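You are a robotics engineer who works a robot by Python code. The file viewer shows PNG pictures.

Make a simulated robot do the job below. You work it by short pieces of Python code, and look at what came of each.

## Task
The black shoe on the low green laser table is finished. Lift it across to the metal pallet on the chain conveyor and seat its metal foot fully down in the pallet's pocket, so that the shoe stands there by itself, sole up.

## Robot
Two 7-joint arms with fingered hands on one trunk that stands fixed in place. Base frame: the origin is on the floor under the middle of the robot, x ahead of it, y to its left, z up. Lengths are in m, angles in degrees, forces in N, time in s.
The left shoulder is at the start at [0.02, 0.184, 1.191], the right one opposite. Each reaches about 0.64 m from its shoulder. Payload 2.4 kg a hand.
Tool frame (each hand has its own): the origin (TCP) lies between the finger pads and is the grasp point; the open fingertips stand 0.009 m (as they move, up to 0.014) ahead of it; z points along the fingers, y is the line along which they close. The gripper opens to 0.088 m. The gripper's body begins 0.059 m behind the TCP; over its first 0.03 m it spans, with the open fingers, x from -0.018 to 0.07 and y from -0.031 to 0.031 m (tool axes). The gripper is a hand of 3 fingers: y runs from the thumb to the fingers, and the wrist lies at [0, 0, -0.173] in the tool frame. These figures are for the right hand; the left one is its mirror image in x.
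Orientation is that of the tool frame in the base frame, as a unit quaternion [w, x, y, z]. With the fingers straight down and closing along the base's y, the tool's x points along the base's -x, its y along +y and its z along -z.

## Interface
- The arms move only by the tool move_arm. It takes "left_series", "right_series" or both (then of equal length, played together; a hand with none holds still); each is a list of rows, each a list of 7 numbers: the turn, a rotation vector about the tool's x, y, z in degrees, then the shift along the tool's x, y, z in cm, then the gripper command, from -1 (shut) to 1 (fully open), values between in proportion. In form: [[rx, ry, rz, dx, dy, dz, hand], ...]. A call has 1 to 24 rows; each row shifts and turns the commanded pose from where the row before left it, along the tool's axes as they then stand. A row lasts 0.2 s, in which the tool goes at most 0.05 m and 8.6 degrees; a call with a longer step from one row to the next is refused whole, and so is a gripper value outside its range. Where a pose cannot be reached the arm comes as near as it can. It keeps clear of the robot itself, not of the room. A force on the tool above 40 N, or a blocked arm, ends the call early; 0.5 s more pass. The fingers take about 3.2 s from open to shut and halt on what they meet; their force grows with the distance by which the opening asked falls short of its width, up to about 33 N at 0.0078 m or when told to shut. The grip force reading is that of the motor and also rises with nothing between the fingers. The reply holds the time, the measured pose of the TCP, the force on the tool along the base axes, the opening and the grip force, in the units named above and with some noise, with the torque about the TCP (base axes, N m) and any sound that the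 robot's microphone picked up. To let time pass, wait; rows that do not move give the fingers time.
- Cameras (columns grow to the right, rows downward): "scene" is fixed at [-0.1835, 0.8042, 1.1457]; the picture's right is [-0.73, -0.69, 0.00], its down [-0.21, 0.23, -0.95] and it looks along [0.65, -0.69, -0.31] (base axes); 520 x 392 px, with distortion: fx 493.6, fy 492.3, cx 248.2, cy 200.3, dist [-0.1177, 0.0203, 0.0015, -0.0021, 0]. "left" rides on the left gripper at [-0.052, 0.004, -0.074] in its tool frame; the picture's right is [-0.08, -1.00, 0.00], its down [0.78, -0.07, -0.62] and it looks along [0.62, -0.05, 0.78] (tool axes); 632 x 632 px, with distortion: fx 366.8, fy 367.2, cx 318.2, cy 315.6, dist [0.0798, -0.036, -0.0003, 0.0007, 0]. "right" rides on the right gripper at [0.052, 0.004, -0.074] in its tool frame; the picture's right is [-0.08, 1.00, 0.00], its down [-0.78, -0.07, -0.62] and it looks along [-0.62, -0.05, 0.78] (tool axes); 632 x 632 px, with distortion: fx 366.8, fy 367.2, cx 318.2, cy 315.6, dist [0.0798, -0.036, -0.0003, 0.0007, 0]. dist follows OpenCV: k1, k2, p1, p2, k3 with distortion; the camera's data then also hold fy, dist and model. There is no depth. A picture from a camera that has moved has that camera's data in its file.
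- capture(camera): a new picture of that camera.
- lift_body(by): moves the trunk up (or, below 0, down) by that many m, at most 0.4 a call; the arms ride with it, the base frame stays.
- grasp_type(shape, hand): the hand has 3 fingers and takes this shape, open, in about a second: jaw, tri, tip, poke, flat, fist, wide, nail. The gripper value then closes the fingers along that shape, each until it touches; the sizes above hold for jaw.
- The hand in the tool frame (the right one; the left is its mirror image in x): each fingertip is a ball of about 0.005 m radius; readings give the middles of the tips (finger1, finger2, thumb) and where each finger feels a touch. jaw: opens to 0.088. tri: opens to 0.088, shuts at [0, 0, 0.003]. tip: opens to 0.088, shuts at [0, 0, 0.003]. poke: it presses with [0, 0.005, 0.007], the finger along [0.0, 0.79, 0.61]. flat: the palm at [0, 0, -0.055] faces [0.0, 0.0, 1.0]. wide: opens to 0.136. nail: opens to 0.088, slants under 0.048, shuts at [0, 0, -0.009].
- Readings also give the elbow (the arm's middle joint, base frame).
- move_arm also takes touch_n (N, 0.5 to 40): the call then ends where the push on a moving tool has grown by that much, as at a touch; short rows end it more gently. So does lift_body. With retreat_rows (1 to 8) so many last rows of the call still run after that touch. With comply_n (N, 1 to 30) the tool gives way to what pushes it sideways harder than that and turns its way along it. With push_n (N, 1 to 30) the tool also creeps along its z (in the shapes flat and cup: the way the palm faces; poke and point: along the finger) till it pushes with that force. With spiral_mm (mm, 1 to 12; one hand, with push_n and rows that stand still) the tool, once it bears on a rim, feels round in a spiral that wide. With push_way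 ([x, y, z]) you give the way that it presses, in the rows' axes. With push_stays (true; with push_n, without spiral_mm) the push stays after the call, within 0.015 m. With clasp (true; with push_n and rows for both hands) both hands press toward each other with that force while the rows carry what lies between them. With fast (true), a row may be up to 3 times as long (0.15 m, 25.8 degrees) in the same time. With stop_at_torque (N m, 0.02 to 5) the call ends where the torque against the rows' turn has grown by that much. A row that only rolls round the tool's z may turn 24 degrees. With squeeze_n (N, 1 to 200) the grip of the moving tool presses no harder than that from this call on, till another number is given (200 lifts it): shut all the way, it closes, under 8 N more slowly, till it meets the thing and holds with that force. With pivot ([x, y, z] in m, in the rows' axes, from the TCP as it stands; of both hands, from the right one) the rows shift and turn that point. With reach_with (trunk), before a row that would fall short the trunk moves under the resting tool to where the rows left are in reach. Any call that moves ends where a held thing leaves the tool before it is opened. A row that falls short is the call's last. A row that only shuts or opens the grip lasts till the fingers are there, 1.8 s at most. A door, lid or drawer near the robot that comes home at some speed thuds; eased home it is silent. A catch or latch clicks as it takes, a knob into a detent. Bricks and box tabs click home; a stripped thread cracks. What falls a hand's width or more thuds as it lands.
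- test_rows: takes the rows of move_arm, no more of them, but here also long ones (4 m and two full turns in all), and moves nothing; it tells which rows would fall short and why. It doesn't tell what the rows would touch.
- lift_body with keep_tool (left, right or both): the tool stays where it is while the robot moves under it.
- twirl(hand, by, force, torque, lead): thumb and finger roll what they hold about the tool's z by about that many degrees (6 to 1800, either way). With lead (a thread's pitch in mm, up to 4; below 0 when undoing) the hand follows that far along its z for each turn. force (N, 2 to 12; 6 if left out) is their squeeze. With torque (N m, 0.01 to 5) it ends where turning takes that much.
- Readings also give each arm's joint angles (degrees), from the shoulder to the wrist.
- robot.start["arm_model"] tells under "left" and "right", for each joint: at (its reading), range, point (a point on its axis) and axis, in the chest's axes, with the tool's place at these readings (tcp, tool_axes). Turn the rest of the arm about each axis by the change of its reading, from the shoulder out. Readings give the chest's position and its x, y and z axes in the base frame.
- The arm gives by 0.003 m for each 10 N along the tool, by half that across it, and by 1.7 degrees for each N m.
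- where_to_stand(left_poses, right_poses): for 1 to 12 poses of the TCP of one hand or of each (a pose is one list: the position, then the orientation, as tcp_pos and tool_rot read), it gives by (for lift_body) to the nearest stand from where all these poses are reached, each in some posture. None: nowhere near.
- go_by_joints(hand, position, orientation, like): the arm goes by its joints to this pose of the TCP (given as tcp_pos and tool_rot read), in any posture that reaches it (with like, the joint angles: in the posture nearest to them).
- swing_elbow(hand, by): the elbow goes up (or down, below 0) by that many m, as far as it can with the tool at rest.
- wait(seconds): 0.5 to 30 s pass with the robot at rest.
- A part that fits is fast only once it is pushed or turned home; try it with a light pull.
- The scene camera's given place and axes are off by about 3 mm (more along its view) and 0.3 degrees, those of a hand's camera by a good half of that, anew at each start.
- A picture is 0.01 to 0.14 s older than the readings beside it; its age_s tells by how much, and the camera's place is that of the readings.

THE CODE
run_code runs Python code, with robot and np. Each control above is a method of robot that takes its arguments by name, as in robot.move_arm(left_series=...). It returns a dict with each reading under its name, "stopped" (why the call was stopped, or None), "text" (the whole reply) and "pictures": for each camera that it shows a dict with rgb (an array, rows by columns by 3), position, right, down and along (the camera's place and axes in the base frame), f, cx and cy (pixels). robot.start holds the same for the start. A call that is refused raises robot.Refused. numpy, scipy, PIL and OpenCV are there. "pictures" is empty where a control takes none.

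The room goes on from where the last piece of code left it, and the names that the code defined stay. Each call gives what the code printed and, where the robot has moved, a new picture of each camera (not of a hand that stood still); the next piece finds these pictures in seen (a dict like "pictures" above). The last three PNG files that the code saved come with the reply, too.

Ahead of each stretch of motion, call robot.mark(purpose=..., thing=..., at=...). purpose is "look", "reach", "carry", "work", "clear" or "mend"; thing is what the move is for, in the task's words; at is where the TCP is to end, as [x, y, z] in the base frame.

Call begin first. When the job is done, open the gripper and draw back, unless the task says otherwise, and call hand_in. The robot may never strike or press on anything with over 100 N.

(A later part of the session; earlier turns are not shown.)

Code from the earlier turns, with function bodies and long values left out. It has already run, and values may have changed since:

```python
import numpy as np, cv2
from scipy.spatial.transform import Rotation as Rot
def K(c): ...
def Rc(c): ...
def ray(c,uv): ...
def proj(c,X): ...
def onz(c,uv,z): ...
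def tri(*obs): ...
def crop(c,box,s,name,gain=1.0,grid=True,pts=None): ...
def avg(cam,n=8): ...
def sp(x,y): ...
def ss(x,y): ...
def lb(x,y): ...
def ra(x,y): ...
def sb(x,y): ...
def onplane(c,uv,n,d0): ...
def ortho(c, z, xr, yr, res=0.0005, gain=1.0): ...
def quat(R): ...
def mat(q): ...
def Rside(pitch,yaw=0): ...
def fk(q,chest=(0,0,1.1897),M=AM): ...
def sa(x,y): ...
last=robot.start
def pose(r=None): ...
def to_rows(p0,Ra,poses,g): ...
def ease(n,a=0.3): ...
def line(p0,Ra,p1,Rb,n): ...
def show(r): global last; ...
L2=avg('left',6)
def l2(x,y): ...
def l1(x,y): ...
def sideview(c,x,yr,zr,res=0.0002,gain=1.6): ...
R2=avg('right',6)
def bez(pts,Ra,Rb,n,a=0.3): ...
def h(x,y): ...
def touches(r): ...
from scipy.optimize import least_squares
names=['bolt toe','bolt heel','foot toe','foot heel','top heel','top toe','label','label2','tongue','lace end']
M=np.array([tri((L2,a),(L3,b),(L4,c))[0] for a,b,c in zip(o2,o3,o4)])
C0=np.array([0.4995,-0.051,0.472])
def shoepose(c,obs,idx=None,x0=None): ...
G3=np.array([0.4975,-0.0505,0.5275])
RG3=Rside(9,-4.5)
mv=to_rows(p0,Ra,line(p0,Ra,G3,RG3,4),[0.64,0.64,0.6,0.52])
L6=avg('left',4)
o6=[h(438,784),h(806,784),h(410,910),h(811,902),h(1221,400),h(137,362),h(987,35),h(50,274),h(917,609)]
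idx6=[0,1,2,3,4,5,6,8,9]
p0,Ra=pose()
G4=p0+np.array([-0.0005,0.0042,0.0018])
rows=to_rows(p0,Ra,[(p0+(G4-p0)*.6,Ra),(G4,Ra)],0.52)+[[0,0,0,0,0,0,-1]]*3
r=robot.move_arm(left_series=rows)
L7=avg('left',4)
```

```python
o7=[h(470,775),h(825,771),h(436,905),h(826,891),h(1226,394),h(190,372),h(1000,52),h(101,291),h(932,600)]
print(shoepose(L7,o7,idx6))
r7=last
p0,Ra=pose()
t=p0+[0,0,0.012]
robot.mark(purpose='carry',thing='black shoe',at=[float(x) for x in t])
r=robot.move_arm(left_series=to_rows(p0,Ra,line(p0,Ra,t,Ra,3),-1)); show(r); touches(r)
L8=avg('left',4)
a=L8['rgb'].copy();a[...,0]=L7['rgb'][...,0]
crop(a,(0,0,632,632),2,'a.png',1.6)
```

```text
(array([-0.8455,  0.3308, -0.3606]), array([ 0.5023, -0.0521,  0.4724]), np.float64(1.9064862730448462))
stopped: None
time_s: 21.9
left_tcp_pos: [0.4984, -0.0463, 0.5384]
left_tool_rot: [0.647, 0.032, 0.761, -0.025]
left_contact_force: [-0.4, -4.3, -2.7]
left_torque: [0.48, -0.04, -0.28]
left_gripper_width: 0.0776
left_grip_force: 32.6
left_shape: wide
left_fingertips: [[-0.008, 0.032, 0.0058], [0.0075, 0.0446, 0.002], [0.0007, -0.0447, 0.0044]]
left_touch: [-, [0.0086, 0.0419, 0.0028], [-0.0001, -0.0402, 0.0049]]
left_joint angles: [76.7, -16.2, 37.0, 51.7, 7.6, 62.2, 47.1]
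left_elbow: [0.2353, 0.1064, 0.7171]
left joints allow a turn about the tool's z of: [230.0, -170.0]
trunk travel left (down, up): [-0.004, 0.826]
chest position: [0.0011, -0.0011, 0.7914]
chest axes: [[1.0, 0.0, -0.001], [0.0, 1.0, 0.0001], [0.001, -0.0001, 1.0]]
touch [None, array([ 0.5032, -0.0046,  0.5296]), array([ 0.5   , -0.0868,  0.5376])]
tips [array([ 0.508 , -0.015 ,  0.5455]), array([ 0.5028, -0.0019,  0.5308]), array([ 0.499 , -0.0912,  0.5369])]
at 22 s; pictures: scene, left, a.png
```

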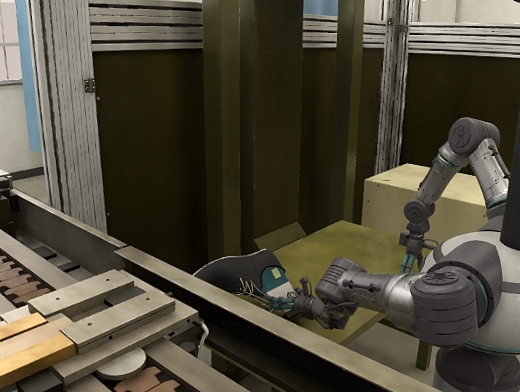

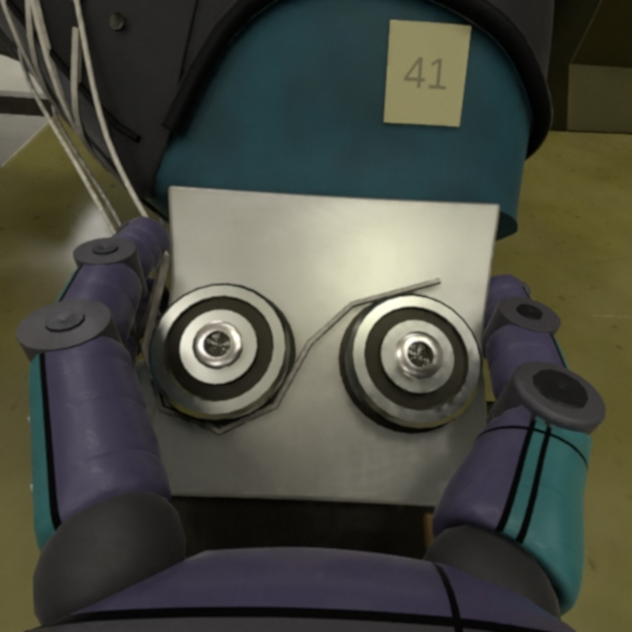

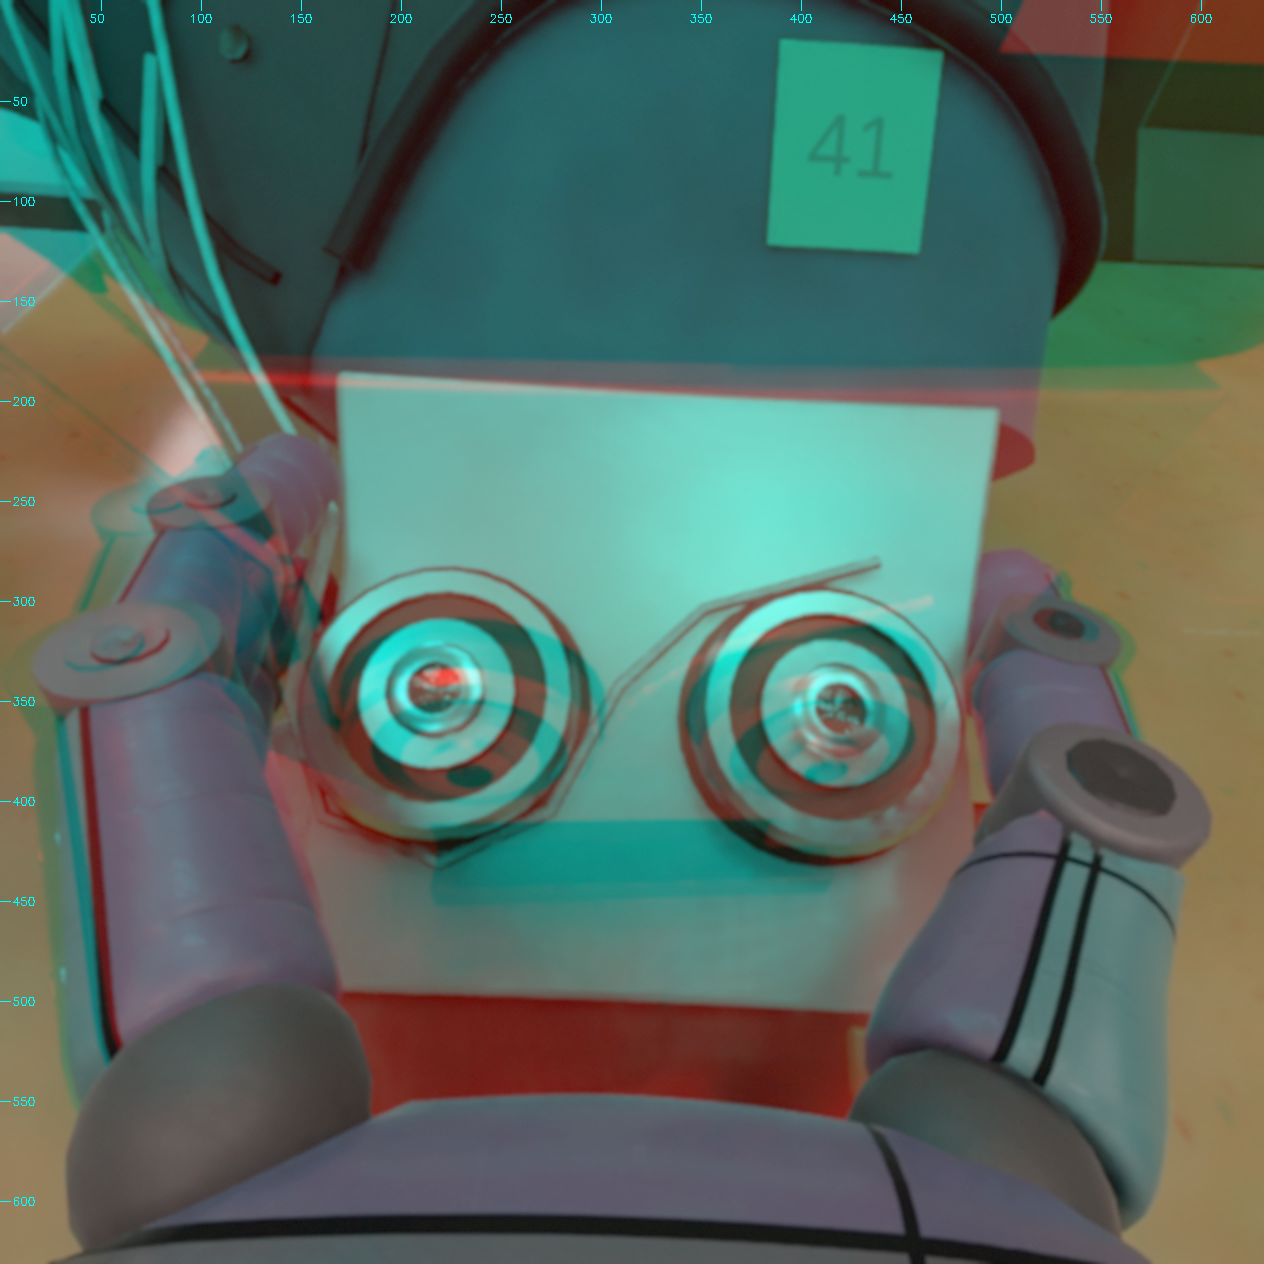

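```python
r=robot.wait(seconds=0.5); show(r); touches(r)
L9=avg('left',4);S9=avg('scene',8);R9=avg('right',4)
o9=[h(434,690),h(840,708),h(998,409),h(339,372),h(767,245),h(919,254),h(879,563)]
idx9=[0,1,4,5,6,7,9]
print(shoepose(L8,o9,idx9))
crop(L9,(0,0,632,632),2,'a.png',1.4)
crop(S9,(175,225,345,345),8,'b.png',1.7)
crop(R9,(500,330,632,630),4,'c.png',1.7)
```

```text
stopped: None
time_s: 22.4
left_tcp_pos: [0.4973, -0.0462, 0.542]
left_tool_rot: [0.65, 0.034, 0.759, -0.024]
left_contact_force: [0.2, 0.4, 0.9]
left_mean force: [-0.23, -0.47, 0.25]
left_torque: [0.03, 0.02, 0.03]
left_gripper_width: 0.0001
left_grip_force: 0.1
left_shape: wide
left_fingertips: [[-0.0083, -0.0119, -0.0087], [0.0089, -0.0138, -0.0088], [-0.0002, 0.0142, -0.0121]]
left_joint angles: [76.8, -16.3, 36.9, 51.9, 7.5, 62.7, 47.0]
left_elbow: [0.2357, 0.1011, 0.7189]
trunk travel left (down, up): [-0.004, 0.826]
chest position: [0.0006, -0.0011, 0.7915]
chest axes: [[1.0, 0.0, -0.0003], [0.0, 1.0, 0.0001], [0.0003, -0.0001, 1.0]]
touch []
tips [array([ 0.489 , -0.0575,  0.5514]), array([ 0.4861, -0.0591,  0.5345]), array([ 0.4866, -0.0311,  0.5442])]
(array([ 0.1833, 63.8639, -4.686 ]), array([ 0.4443, -0.0463,  0.5002]), np.float64(1.6057490496285083))
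at 22 s; pictures: scene, left, a.png, b.png, c.png
```

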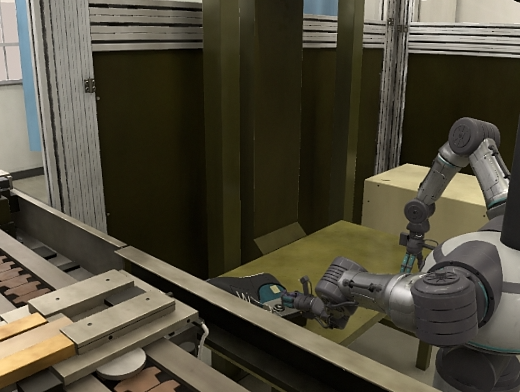

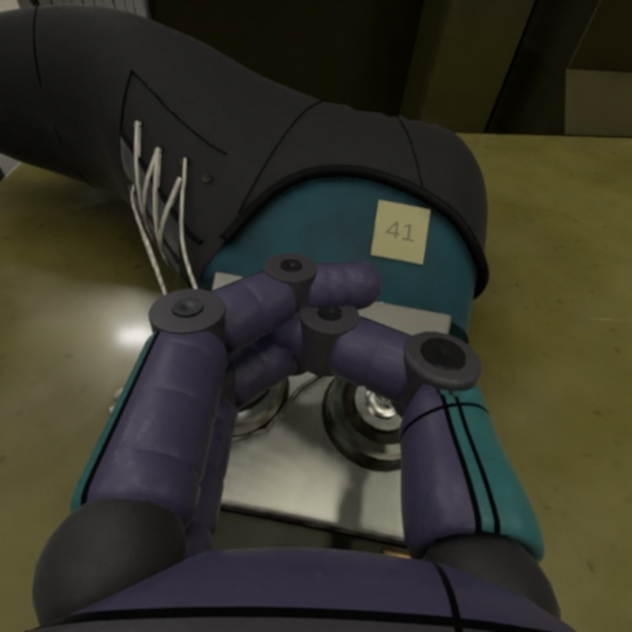

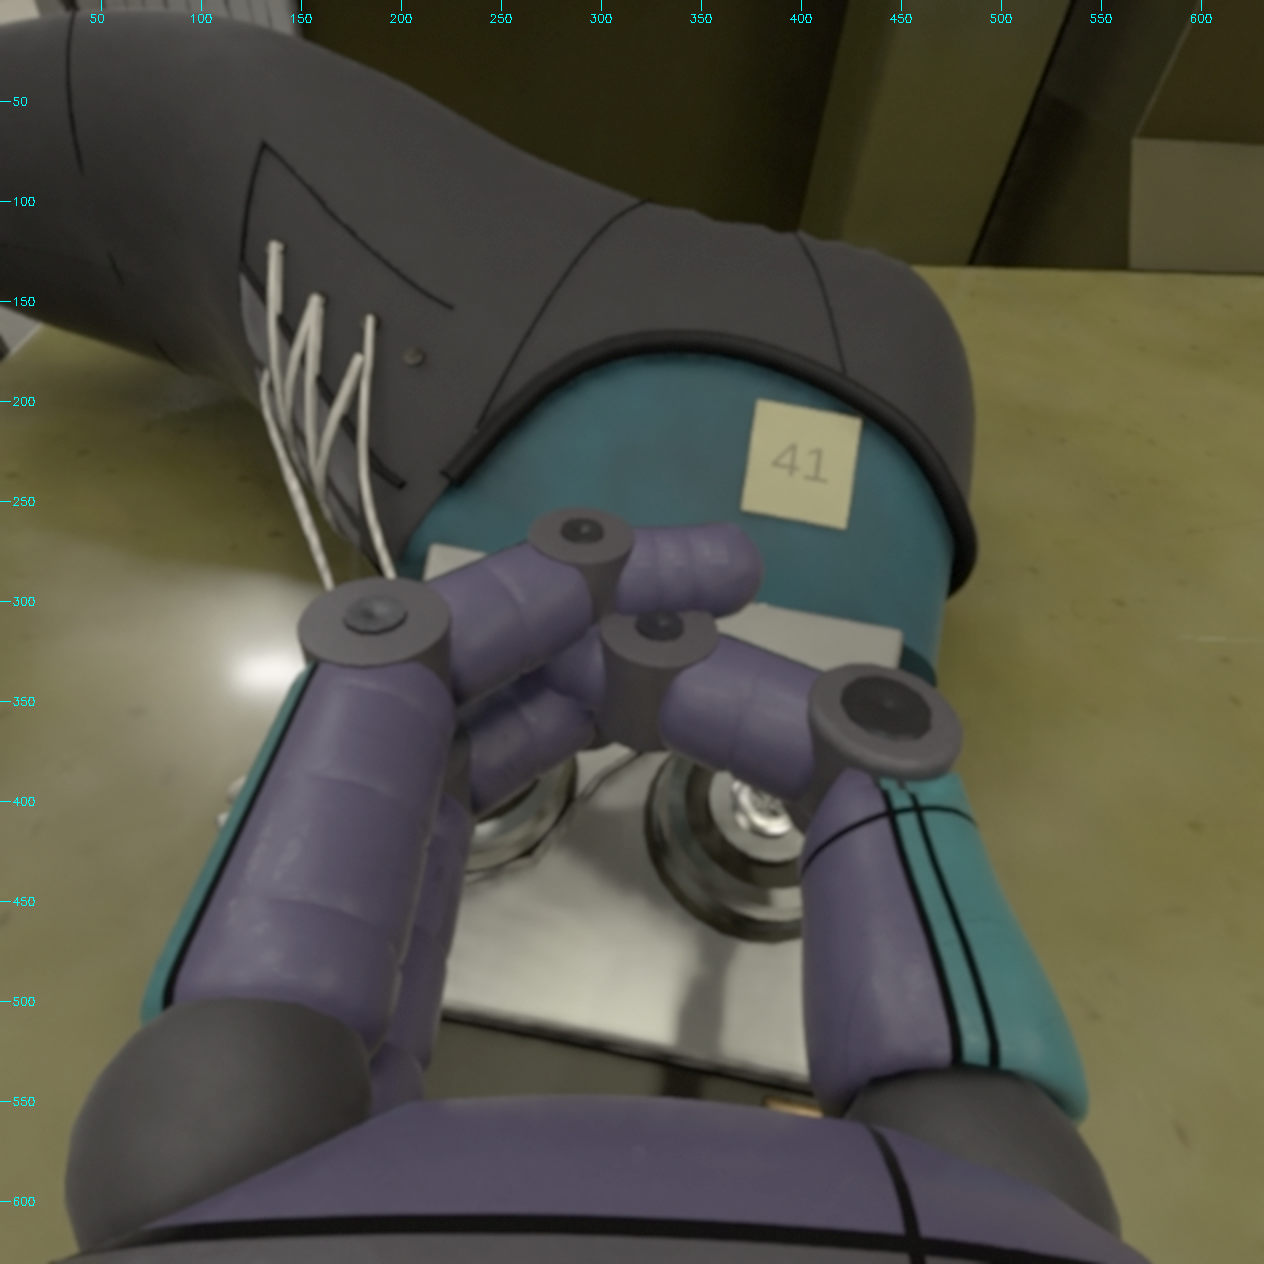

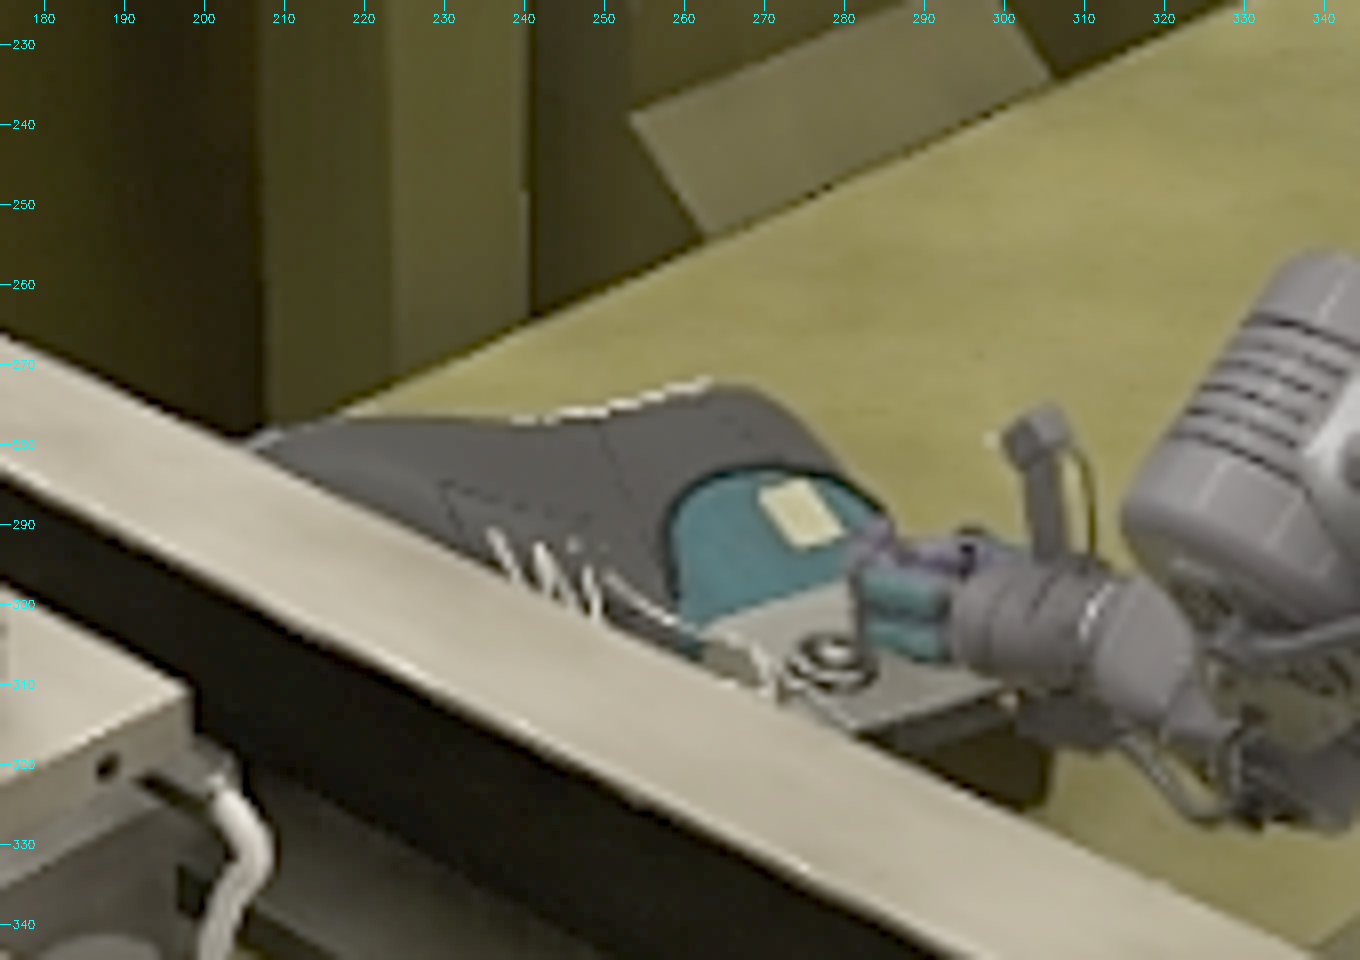

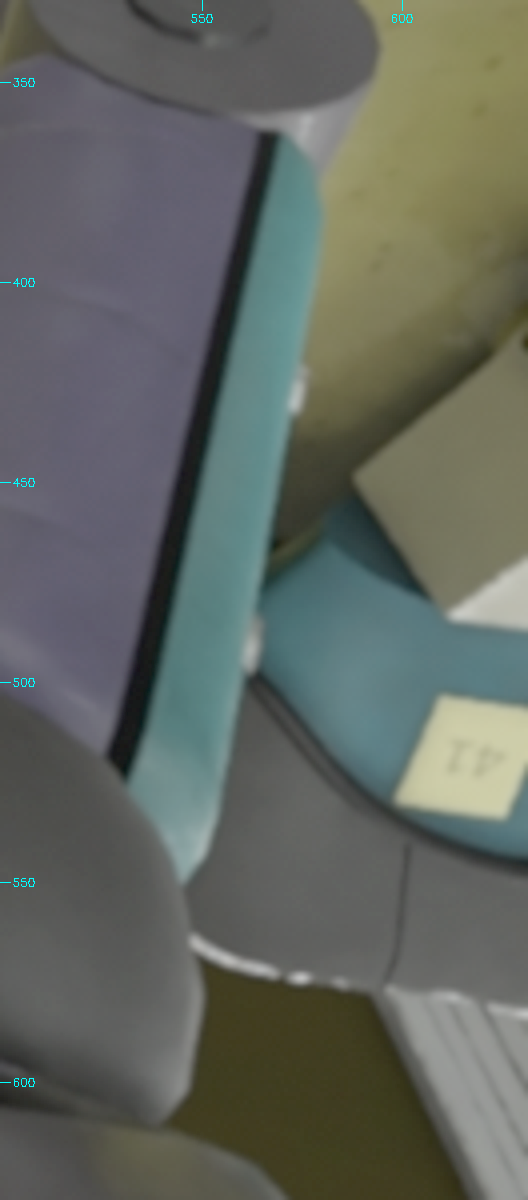

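```python
# extend the shoe model with the label's upper corners
lab3=onplane(L2,l2(738,383),[1,0,0],0.4795); 
rv8,t8,_=shoepose(L8,o9,idx9);R8=Rot.from_rotvec(np.radians(rv8)).as_matrix()
def incam(c,Rs,t):
    d=dict(c); d['position']=Rs.T@(c['position']-t)+C0
    for k in ['right','down','along']: d[k]=Rs.T@c[k]
    return d
L8s=incam(L8,R8,t8)
ex={}
for n,a,b in [('label3',l2(738,383),h(780,39)),('eyelet',l2(133,398),h(234,43)),('collar end',l2(270,572),h(326,250)),('stitch end',l2(230,568),h(280,279))]:
    ex[n]=tri((L2,a),(L8s,b)); print(n,ex[n])
M2=np.vstack([M]+[v[0] for v in ex.values()]); N2=names+list(ex)
def fit(obs,x0):
    def f(x):
        Rm=Rot.from_rotvec(x[:3]).as_matrix()
        return np.concatenate([(proj(c,Rm@(M2[N2.index(n)]-C0)+x[3:])[0]-np.array(uv))*w for c,n,uv,w in obs])
    s=least_squares(f,x0); return Rot.from_rotvec(s.x[:3]).as_matrix(),s.x[3:],s.fun
def r9(x,y): return (500+x/4-.5,330+y/4-.5)
obs=[(L9,'bolt heel',h(767,803),1),(L9,'top heel',h(902,631),1),(L9,'top toe',h(430,544),1),(L9,'label',h(741,510),1),(L9,'label2',h(846,529),1),(L9,'label3',h(757,399),1),(L9,'eyelet',h(413,356),1),(L9,'stitch end',h(404,486),1),
 (R9,'top heel',r9(447,613),.3),(R9,'label2',r9(438,695),.3),(R9,'label3',r9(505,820),.3)]
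Rs,ts,res=fit(obs,np.r_[0,1.5,0,0.44,-0.04,0.49]); print(Rs,ts,res.round(1))
W=lambda p:Rs@(np.array(p)-C0)+ts
for n,p in dict(footfar1=(0.5175,-0.018,0.472),footfar2=(0.5175,-0.083,0.472),notch=(0.4987,-0.01,0.53),heelface=(0.4987,-0.09,0.53),com=(0.4987,-0.033,0.58),T=(0.4987,-0.035,0.645),heelside=(0.532,-0.07,0.645),ball=(0.545,0.06,0.67),toe=(0.485,0.17,0.675),teal=(0.517,-0.04,0.585)).items(): print(n,W(p))
X=onplane(incam(R9,Rs,ts),r9(354,480),[0,0,1],0.5617);print('block far corner',X)
```

```text
label3 (array([ 0.4735, -0.066 ,  0.6072]), [0.00023732411615085672, 0.00023732411615087277])
eyelet (array([0.4723, 0.0012, 0.6   ]), [0.00010435970396024819, 0.00010435970396021522])
collar end (array([ 0.4792, -0.0098,  0.5771]), [9.345147906147056e-06, 9.345147906144344e-06])
stitch end (array([ 0.4825, -0.0034,  0.5752]), [0.0002664423040626968, 0.0002664423040627642])
[[ 0.0949  0.1805  0.979 ]
 [ 0.0283  0.9825 -0.1839]
 [-0.9951  0.0452  0.0881]] [ 0.439  -0.0371  0.4919] [ 0.3  0.7 -0.9 -1.   2.1 -1.5 -0.8  1.7  0.1  0.4 -0.5  0.1 -0.   0.1
  0.3  0.2  2.4  1.8  2.3  1.3  2.3  1.1]
footfar1 [ 0.4467 -0.0042  0.4755]
footfar2 [ 0.4349 -0.068   0.4726]
notch [ 0.5031 -0.0075  0.4997]
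heelface [ 0.4887 -0.0861  0.4961]
com [ 0.5479 -0.0393  0.5031]
T [ 0.6112 -0.0532  0.5087]
heelside [ 0.608  -0.0867  0.474 ]
ball [0.6572 0.0368 0.4691]
toe [0.6763 0.1423 0.5342]
teal [ 0.5533 -0.0466  0.485 ]
block far corner [ 0.5171 -0.0987  0.5617]
at 22 s; pictures: none, as the robot has not moved
```

```python
def Rz(a): return Rot.from_euler('z',a,degrees=True).as_matrix()
Rflat=Rz(10.6)@Rs   # lying attitude at theta=0
def RT(e,s=0,flip=False):
    e=np.radians(e); z=np.array([0,np.cos(e),-np.sin(e)]); y=np.array([-1.,0,0]); x=np.cross(y,z)
    R=np.c_[x,y,z]@Rot.from_euler('x',s,degrees=True).as_matrix()
    return R@Rz(180) if flip else R
print(RT(55,8)[:,2])
def wts(p,R): return robot.where_to_stand(left_poses=[[float(x) for x in p]+quat(R)])['text'][4:]
for th in [-145,-160,-175]:
  for e in [55,65]:
    out=[]
    for yT in [-0.08,-0.04,0.0,0.04]:
        R=Rz(th)@Rflat@RT(e,8); T=np.array([0.318,yT,0.509])
        out.append((yT,wts(T,R),wts(T-0.045*R[:,2],R)))
    print(th,e,R[:,2],out)
for e,s in [(50,0),(55,0),(55,8),(60,8),(65,8),(65,15)]:
    print('place',e,s,wts([0.40,0.527,0.945],RT(e,s)),wts([0.40,0.527,1.0],RT(e,s)),np.linalg.norm((np.array([0.40,0.527,0])-0.173*RT(e,s)[:,2]-[0.02,0.184,0])[:2]))
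for p in [(10,279),(300,261),(470,247),(620,235)]: print('edge',onz(R2,p,0.472))
```

```text
[ 0.1392  0.568  -0.8112]
-145 55 [ 0.9828 -0.0129 -0.1843] [(-0.08, '0.0', '0.0'), (-0.04, '0.0', 'None'), (0.0, '0.0', 'None'), (0.04, '0.0', '0.0')]
-145 65 [ 0.9672  0.1584 -0.1987] [(-0.08, '0.0', '0.0'), (-0.04, '0.0', '0.0'), (0.0, '0.0', '0.0'), (0.04, '0.0', 'None')]
-160 55 [ 0.946  -0.2668 -0.1843] [(-0.08, '0.0', '0.0'), (-0.04, '0.0', '0.0'), (0.0, '0.0', '0.0'), (0.04, '0.0', '0.0')]
-160 65 [ 0.9752 -0.0973 -0.1987] [(-0.08, '0.0', '0.0'), (-0.04, '0.0', 'None'), (0.0, '0.0', 'None'), (0.04, '0.0', '0.0')]
-175 55 [ 0.8447 -0.5026 -0.1843] [(-0.08, '0.0', '0.0'), (-0.04, '0.0', '0.0'), (0.0, '0.0', '0.0'), (0.04, '0.0', '0.0')]
-175 65 [ 0.9168 -0.3464 -0.1987] [(-0.08, '0.0', '0.0'), (-0.04, '0.0', '0.0'), (0.0, '0.0', '0.0'), (0.04, '0.0', '0.0')]
place 50 0 None None 0.445118179703912
place 55 0 None None 0.4514691963489133
place 55 8 0.3 0.3 0.43194606307075584
place 60 8 0.3 None 0.43921068778897315
place 65 8 None None 0.4471071534554194
place 65 15 0.3 0.3 0.43193202648043816
edge [ 0.3287 -0.4837  0.472 ]
edge [ 0.3299 -0.3148  0.472 ]
edge [ 0.3297 -0.2196  0.472 ]
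edge [ 0.3301 -0.1429  0.472 ]
at 22 s; pictures: scene
```

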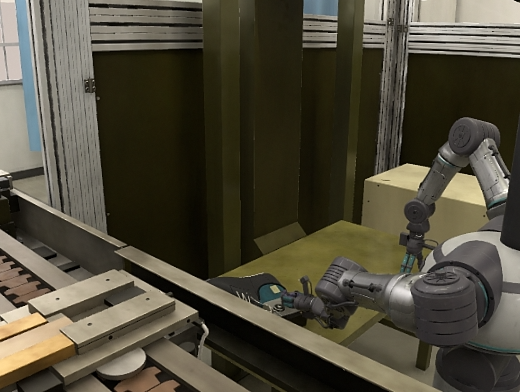

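```python
p0,Ra=pose()
R1=Rs@Rside(-38,0); P1=W((0.4955,-0.048,0.5295))-0.003*R1[:,2]
print(P1,R1[:,2])
pre1=P1+np.array([-0.012,0.002,0.05])
rowsA=to_rows(p0,Ra,line(p0,Ra,pre1,R1,10),0.72)
rowsB=to_rows(pre1,R1,line(pre1,R1,P1,R1,6),0.72)
print(robot.test_rows(left_series=rowsA+rowsB)['text'])
robot.mark(purpose='mend',thing='black shoe',at=[float(x) for x in P1])
r=robot.move_arm(left_series=rowsA+[[0,0,0,0,0,0,0.72]]); show(r)
L10=avg('left',4); crop(L10,(0,0,632,632),2,'a.png',1.3)
```

```text
[ 0.4934 -0.0446  0.5033] [ 0.6775 -0.0909 -0.7299]
every row is in reach
left fingertips at the last pose, as now bent (base frame): [[0.491, -0.056, 0.514], [0.479, -0.056, 0.503], [0.487, -0.029, 0.513]]
stopped: None
time_s: 24.7
left_tcp_pos: [0.4805, -0.0423, 0.552]
left_tool_rot: [0.368, 0.093, 0.925, -0.014]
left_contact_force: [0.2, -0.5, -0.2]
left_torque: [-0.01, 0.05, -0.01]
left_gripper_width: 0.118
left_grip_force: 0.1
left_shape: wide
left_fingertips: [[-0.0076, 0.0628, -0.0047], [0.0078, 0.0628, -0.006], [0.0003, -0.0645, -0.007]]
left_joint angles: [94.9, -8.4, 48.8, 63.9, 60.7, 42.4, -0.8]
left_elbow: [0.2545, 0.1316, 0.7906]
left joints allow a turn about the tool's z of: [180.0, -230.0]
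trunk travel left (down, up): [-0.004, 0.826]
chest position: [0.0006, -0.0011, 0.7914]
chest axes: [[1.0, 0.0, -0.0003], [0.0, 1.0, 0.0001], [0.0003, -0.0001, 1.0]]
at 25 s; pictures: scene, left, a.png
```

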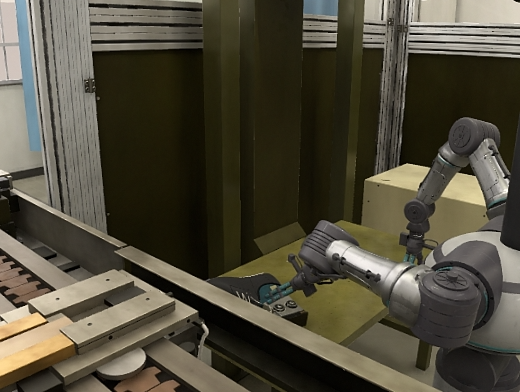

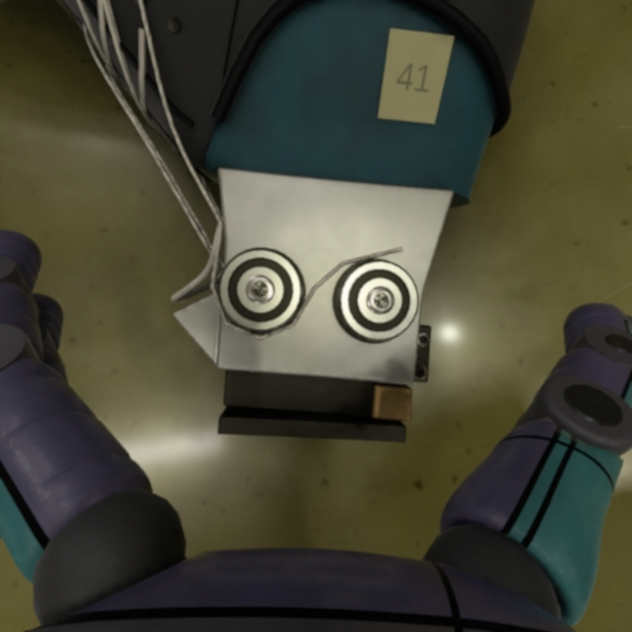

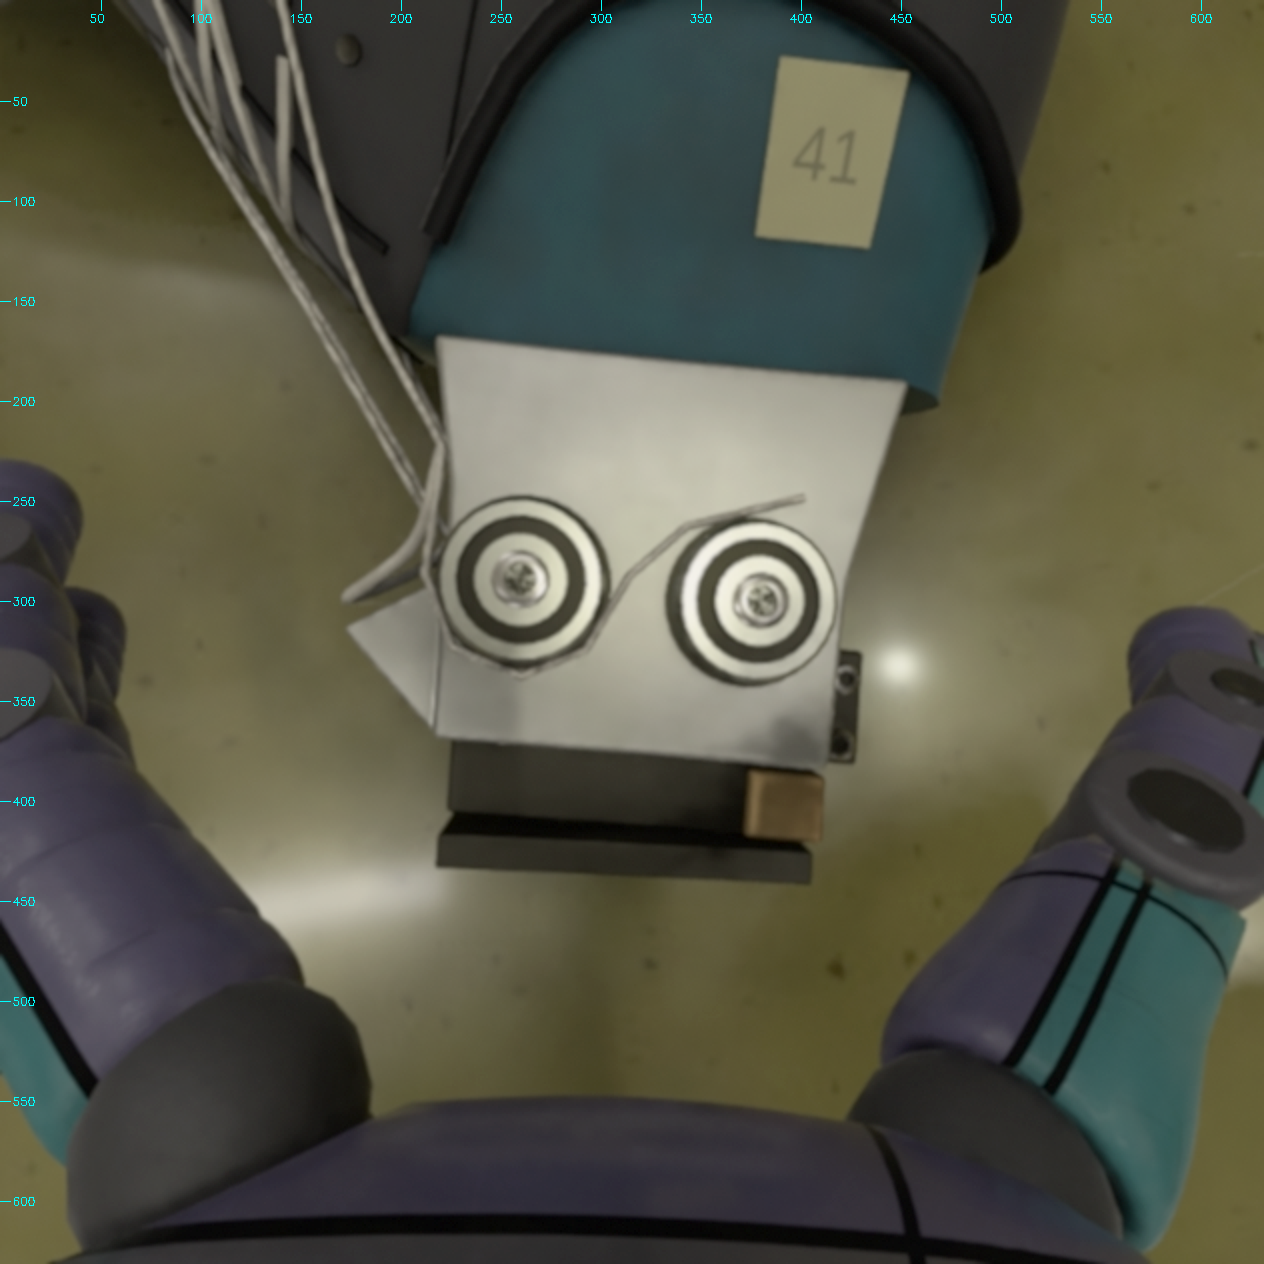

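```python
ob10={'bolt toe':h(520,578),'bolt heel':h(762,600),'foot toe':h(436,865),'foot heel':h(811,884),'top heel':h(907,382),'top toe':h(437,337),'label':h(755,236),'label2':h(870,248),'label3':h(780,56),'eyelet':h(348,50),'lace end':h(804,497),'stitch end':h(387,250)}
Rs,ts,res=fit([(L10,n,uv,1) for n,uv in ob10.items()],np.r_[Rot.from_matrix(Rs).as_rotvec(),ts]); print(Rs,ts,res.round(1))
for n,p in dict(footfar1=(0.5175,-0.018,0.472),footfar2=(0.5175,-0.083,0.472)).items(): print(n,W(p))
p0,Ra=pose()
R1=Rs@Rside(-38,0); P1=W((0.4955,-0.048,0.5295))-0.003*R1[:,2]; print(P1)
rowsB=to_rows(p0,Ra,line(p0,Ra,P1,R1,6),np.linspace(.72,.66,6))
P2=np.array([0.415,0.04,P1[2]]);R2_=Rz(-78)@R1
rowsC=to_rows(P1,R1,line(P1,R1,P2,R2_,16),-1)
print(robot.test_rows(left_series=rowsB+rowsC)['text'])
```

```text
[[ 0.0921  0.1804  0.9793]
 [ 0.0257  0.9827 -0.1834]
 [-0.9954  0.042   0.0859]] [ 0.44   -0.0372  0.4911] [-1.7  1.5 -0.6  1.8  0.5  0.2  1.3 -0.4 -0.4 -1.5  1.3 -3.2 -0.9  1.7
  0.  -0.2 -0.5 -0.3  0.2 -0.4 -0.5  0.1  1.4  0.5]
footfar1 [ 0.4476 -0.0043  0.4745]
footfar2 [ 0.4359 -0.0681  0.4718]
[ 0.4945 -0.0446  0.5023]
every row is in reach
left fingertips at the last pose, as now bent (base frame): [[0.478, 0.04, 0.515], [0.478, 0.052, 0.505], [0.351, 0.043, 0.506]]
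at 25 s; pictures: scene
```

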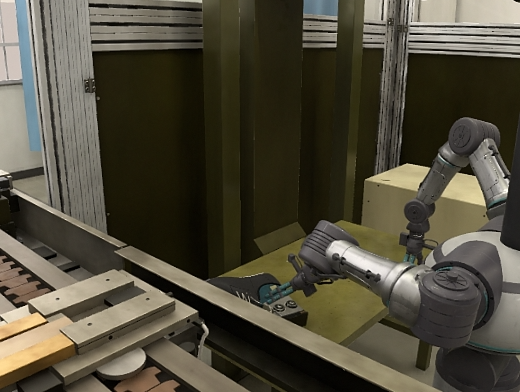

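```python
robot.mark(purpose='mend',thing='black shoe',at=[float(x) for x in P1])
r=robot.move_arm(left_series=rowsB+[[0,0,0,0,0,0,0.66],[0,0,0,0,0,0,-1],[0,0,0,0,0,0,-1]]); show(r); touches(r)
```

```text
stopped: None
time_s: 28.6
left_tcp_pos: [0.4947, -0.0439, 0.5062]
left_tool_rot: [0.366, 0.101, 0.925, -0.01]
left_contact_force: [-0.2, -0.4, 6.0]
left_mean force: [-0.72, 0.04, 1.96]
left_torque: [0.2, 0.0, -0.35]
left_gripper_width: 0.0755
left_grip_force: 33.2
left_shape: wide
left_fingertips: [[-0.0072, 0.0398, 0.0039], [0.0081, 0.0509, 0.0012], [-0.0003, -0.044, 0.0031]]
left_touch: [[-0.0071, 0.0403, 0.0032], [0.009, 0.0493, -0.0061], [0.0001, -0.0412, 0.0018]]
left_joint angles: [82.8, -13.6, 46.6, 44.7, 63.2, 36.3, -10.3]
left_elbow: [0.2428, 0.1083, 0.7434]
left joints allow a turn about the tool's z of: [160.0, -230.0]
trunk travel left (down, up): [-0.004, 0.826]
chest position: [-0.0001, 0.0012, 0.7902]
chest axes: [[1.0, 0.0, 0.0002], [0.0, 1.0, 0.0002], [-0.0002, -0.0002, 1.0]]
touch [array([ 0.5097, -0.006 ,  0.5109]), array([0.4938, 0.0066, 0.5073]), array([ 0.4878, -0.0844,  0.5025])]
tips [array([ 0.5102, -0.0066,  0.5104]), array([0.4996, 0.0073, 0.5026]), array([ 0.4885, -0.0873,  0.5017])]
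at 29 s; pictures: scene, left
```

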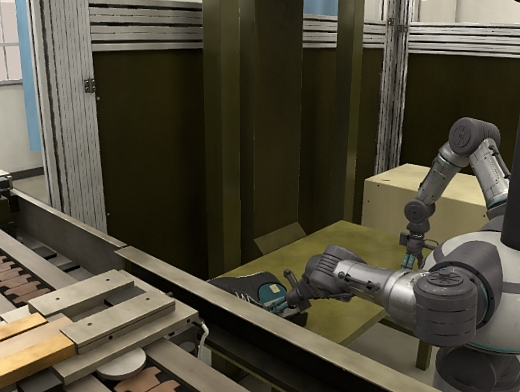

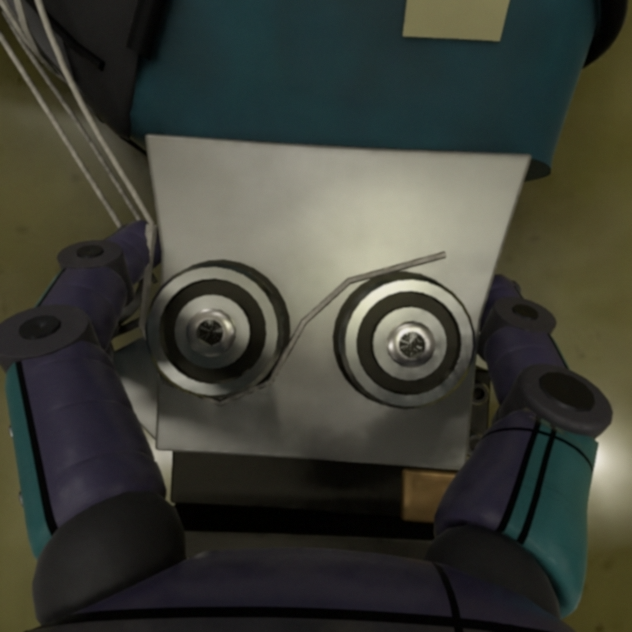

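```python
p0,Ra=pose()
P2=np.array([0.415,0.038,p0[2]+0.002]);R2_=Rz(-78)@Ra
pm=p0+(P2-p0)*0.65; pm[2]=P2[2]; Rm=Rz(-50)@Ra
robot.mark(purpose='mend',thing='black shoe',at=[float(x) for x in P2])
r=robot.move_arm(left_series=to_rows(p0,Ra,line(p0,Ra,pm,Rm,13),-1)); show(r); touches(r)
```

```text
stopped: None
time_s: 31.6
left_tcp_pos: [0.4448, 0.007, 0.5057]
left_tool_rot: [0.333, 0.465, 0.805, -0.16]
left_contact_force: [3.1, -1.9, 2.4]
left_torque: [0.13, -0.14, 0.74]
left_gripper_width: 0.0726
left_grip_force: 33.1
left_shape: wide
left_fingertips: [[-0.0088, 0.0426, 0.0033], [0.0081, 0.0509, 0.0012], [0.0008, -0.0411, 0.003]]
left_touch: [[-0.0079, 0.0414, 0.0018], [0.0085, 0.0491, -0.0084], [-0.0005, -0.0382, 0.0018]]
left_joint angles: [93.9, 10.4, 37.4, 73.6, 33.3, -3.7, -16.6]
left_elbow: [0.2594, 0.2117, 0.7835]
left joints allow a turn about the tool's z of: [250.0, -220.0]
trunk travel left (down, up): [-0.004, 0.826]
chest position: [0.0002, 0.0011, 0.7902]
chest axes: [[1.0, -0.0001, -0.0003], [0.0001, 1.0, 0.0002], [0.0003, -0.0002, 1.0]]
touch [array([0.4836, 0.0223, 0.512 ]), array([0.4806, 0.0426, 0.5085]), array([ 0.413 , -0.0141,  0.5027])]
tips [array([0.4855, 0.0215, 0.5115]), array([0.486 , 0.0378, 0.5019]), array([ 0.4106, -0.0154,  0.5008])]
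at 32 s; pictures: scene, left
```

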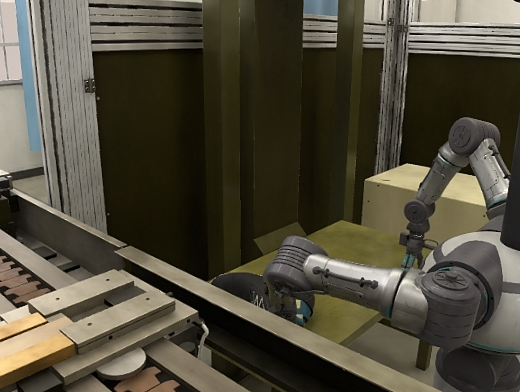

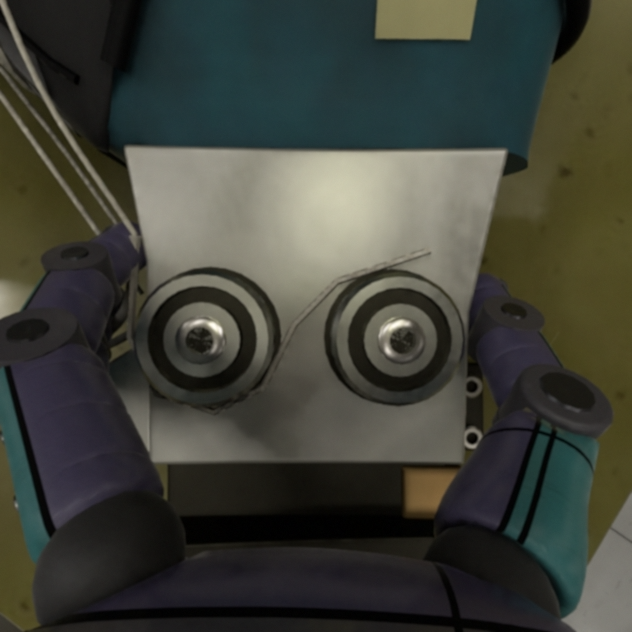

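```python
p0,Ra=pose()
print(Ra)
P2=np.array([0.42,0.035,p0[2]+0.001])
n=14
poses=[(p0+(P2-p0)*s,Rz(-42*s)@Ra@Rot.from_euler('y',47*s,degrees=True).as_matrix()) for s in ease(n)]
print(poses[-1][1])
rows=to_rows(p0,Ra,poses,-1)
Rend=Rz(-62)@poses[-1][1]
rows2=to_rows(*poses[-1],line(*poses[-1],np.array([0.422,0.04,P2[2]]),Rend,10),-1)
t=robot.test_rows(left_series=rows+rows2)['text'];print(t)
if t.startswith('every') and abs(poses[-1][1][2,2])>0.98:
    robot.mark(purpose='mend',thing='black shoe',at=[float(x) for x in P2])
    r=robot.move_arm(left_series=rows); show(r); touches(r)
    L11=avg('left',3); crop(L11,(0,0,632,632),2,'a.png',1.3)
```

```text
[[-0.3463  0.8546  0.387 ]
 [ 0.6416  0.5167 -0.5669]
 [-0.6844  0.0521 -0.7272]]
[[ 0.1844  0.9808  0.0633]
 [ 0.9807 -0.1878  0.0542]
 [ 0.0651  0.0521 -0.9965]]
every row is in reach
left fingertips at the last pose, as now bent (base frame): [[0.425, -0.002, 0.505], [0.442, -0.005, 0.508], [0.41, 0.081, 0.501]]
stopped: None
time_s: 34.6
left_tcp_pos: [0.4208, 0.036, 0.5058]
left_tool_rot: [0.012, 0.767, 0.64, 0.044]
left_contact_force: [2.4, -0.3, 2.1]
left_torque: [-0.52, -0.75, 0.95]
left_gripper_width: 0.0721
left_grip_force: 33.2
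left_shape: wide
left_fingertips: [[-0.0086, 0.0452, 0.0009], [0.0077, 0.0481, 0.0029], [-0.0003, -0.0397, 0.0038]]
left_touch: [[-0.008, 0.0456, -0.0008], [0.0094, 0.0462, 0.0003], [0.0002, -0.036, 0.0006]]
left_joint angles: [103.1, -22.4, 2.6, 56.2, -2.0, -42.3, 13.7]
left_elbow: [0.2398, 0.094, 0.8123]
left joints allow a turn about the tool's z of: [210.0, -160.0]
trunk travel left (down, up): [-0.004, 0.826]
chest position: [0.0007, -0.0013, 0.7894]
chest axes: [[1.0, 0.0, -0.0003], [0.0, 1.0, 0.0001], [0.0003, -0.0001, 1.0]]
touch [array([0.464 , 0.0199, 0.5096]), array([0.4678, 0.0369, 0.5094]), array([0.3856, 0.0427, 0.5025])]
tips [array([0.4637, 0.0194, 0.5078]), array([0.4696, 0.035 , 0.5069]), array([0.3821, 0.043 , 0.499 ])]
at 35 s; pictures: scene, left, a.png
```

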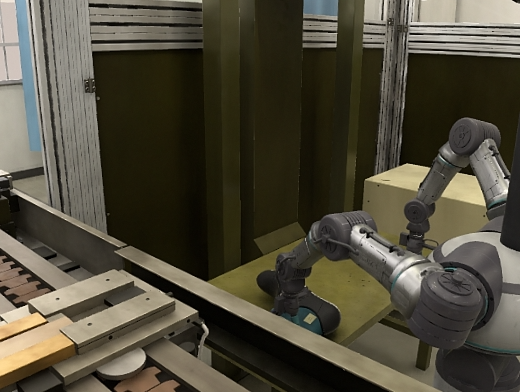

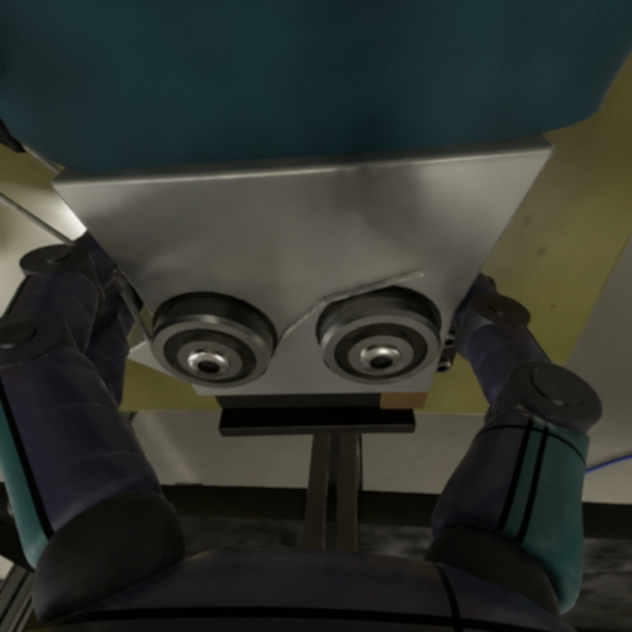

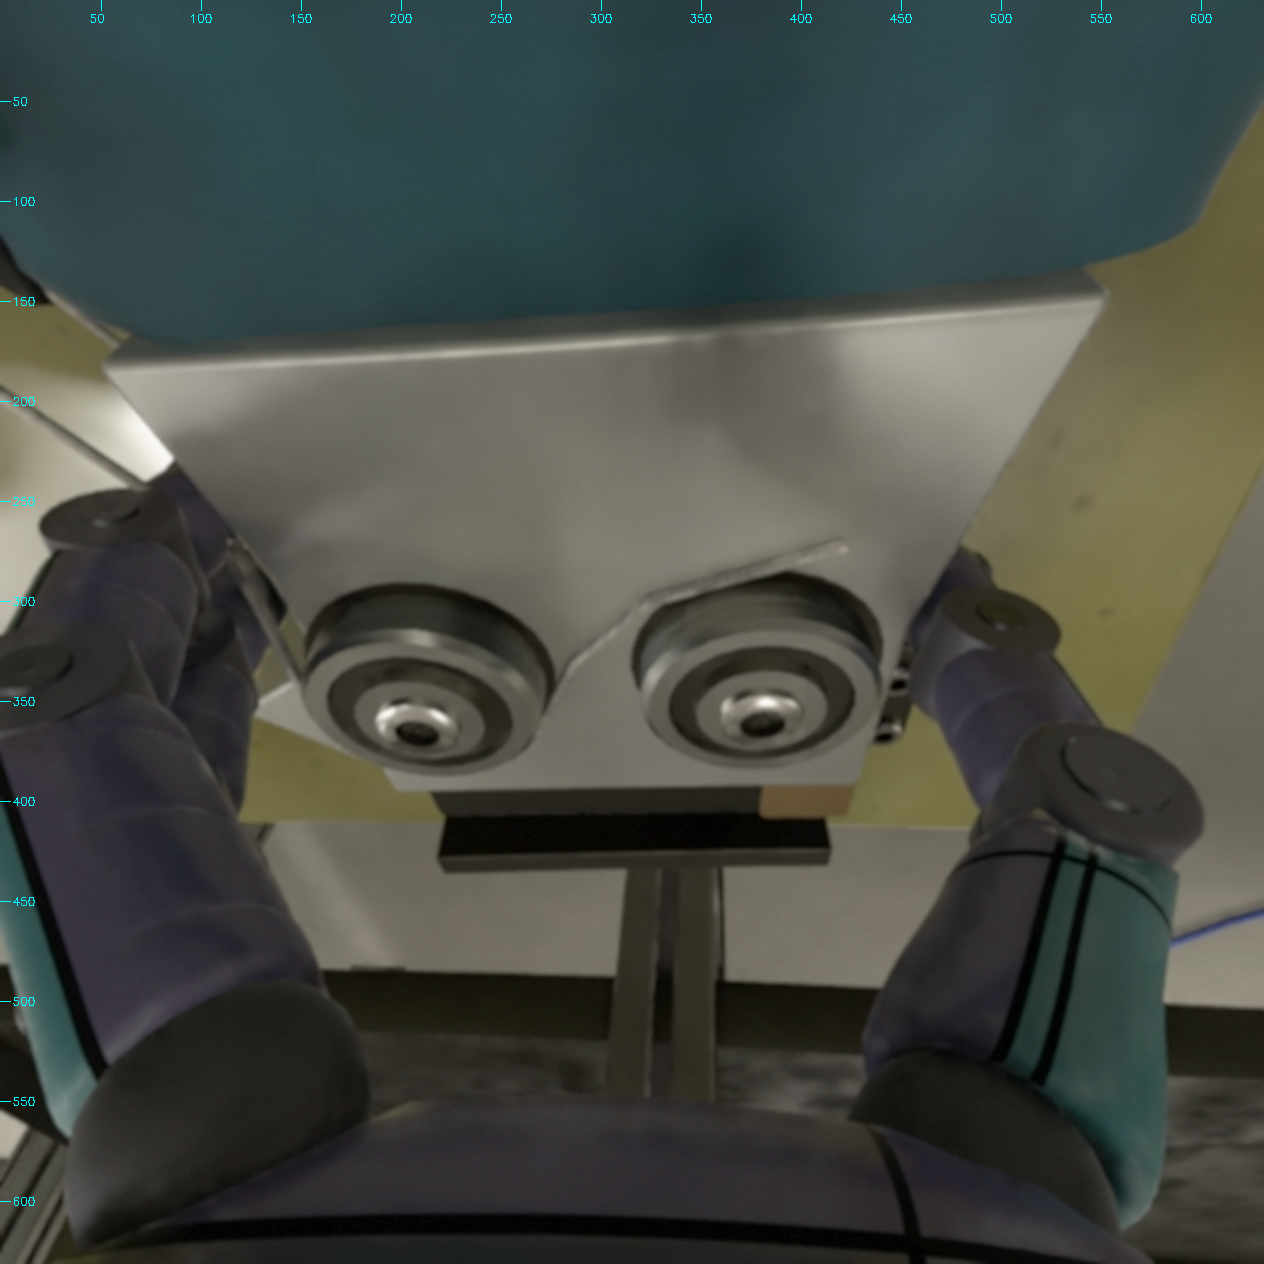

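```python
ob11={'bolt toe':h(416,732),'bolt heel':h(762,724),'foot toe':h(445,872),'foot heel':h(828,863),'top heel':h(1107,295),'top toe':h(103,368),'lace end':h(846,546),'tongue':h(45,303)}
Rs,ts,res=fit([(L11,n,uv,1) for n,uv in ob11.items() if n!='tongue'],np.r_[Rot.from_matrix(Rz(-85)@Rflat).as_rotvec(),0.42,0.09,0.49]); print(Rs,ts,res.round(1))
KP=dict(footfar1=(0.5175,-0.018,0.472),footfar2=(0.5175,-0.083,0.472),com=(0.4987,-0.033,0.58),T=(0.4987,-0.035,0.645),heelside=(0.532,-0.07,0.645),ball=(0.545,0.06,0.67),toe=(0.485,0.17,0.675))
def rep():
    print('theta',np.degrees(np.arctan2(Rs[1,2],Rs[0,2])))
    for n,p in KP.items(): print(n,W(p))
rep()
T,R=pose()
print('touch in shoe frame',[Rs.T@(T+R@np.array(x)-ts)+C0 for x in last['left_touch']])
print('tips in shoe frame',[Rs.T@(T+R@np.array(x)-ts)+C0 for x in last['left_fingertips']])
print([onz(L11,p,0.472) for p in [h(1260,465),h(1135,730),h(300,820),h(900,826)]])
```

```text
[[ 0.0576  0.9979 -0.0302]
 [-0.1011 -0.0243 -0.9946]
 [-0.9932  0.0603  0.0995]] [0.4264 0.0901 0.4904] [ 2.3  0.7  1.6  0.3  1.2 -0.3  1.2  0.1 -1.4  1.5 -1.7 -2.3 -0.8  0. ]
theta -91.73989472746547
footfar1 [0.4604 0.0875 0.4745]
footfar2 [0.3955 0.0891 0.4705]
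com [ 0.4411 -0.0176  0.503 ]
T [ 0.4371 -0.0822  0.5093]
heelside [ 0.4041 -0.0848  0.4741]
ball [ 0.5338 -0.1141  0.4716]
toe [ 0.64   -0.1157  0.5383]
touch in shoe frame [array([ 0.4897, -0.0106,  0.5427]), array([ 0.4883, -0.0073,  0.5256]), array([ 0.4899, -0.0899,  0.5216])]
tips in shoe frame [array([ 0.4914, -0.0111,  0.5429]), array([ 0.4911, -0.0056,  0.5272]), array([ 0.4931, -0.0936,  0.5211])]
[array([0.3323, 0.0431, 0.472 ]), array([0.3308, 0.1005, 0.472 ]), array([0.5201, 0.1343, 0.472 ]), array([0.3701, 0.1343, 0.472 ])]
at 35 s; pictures: none, as the robot has not moved
```

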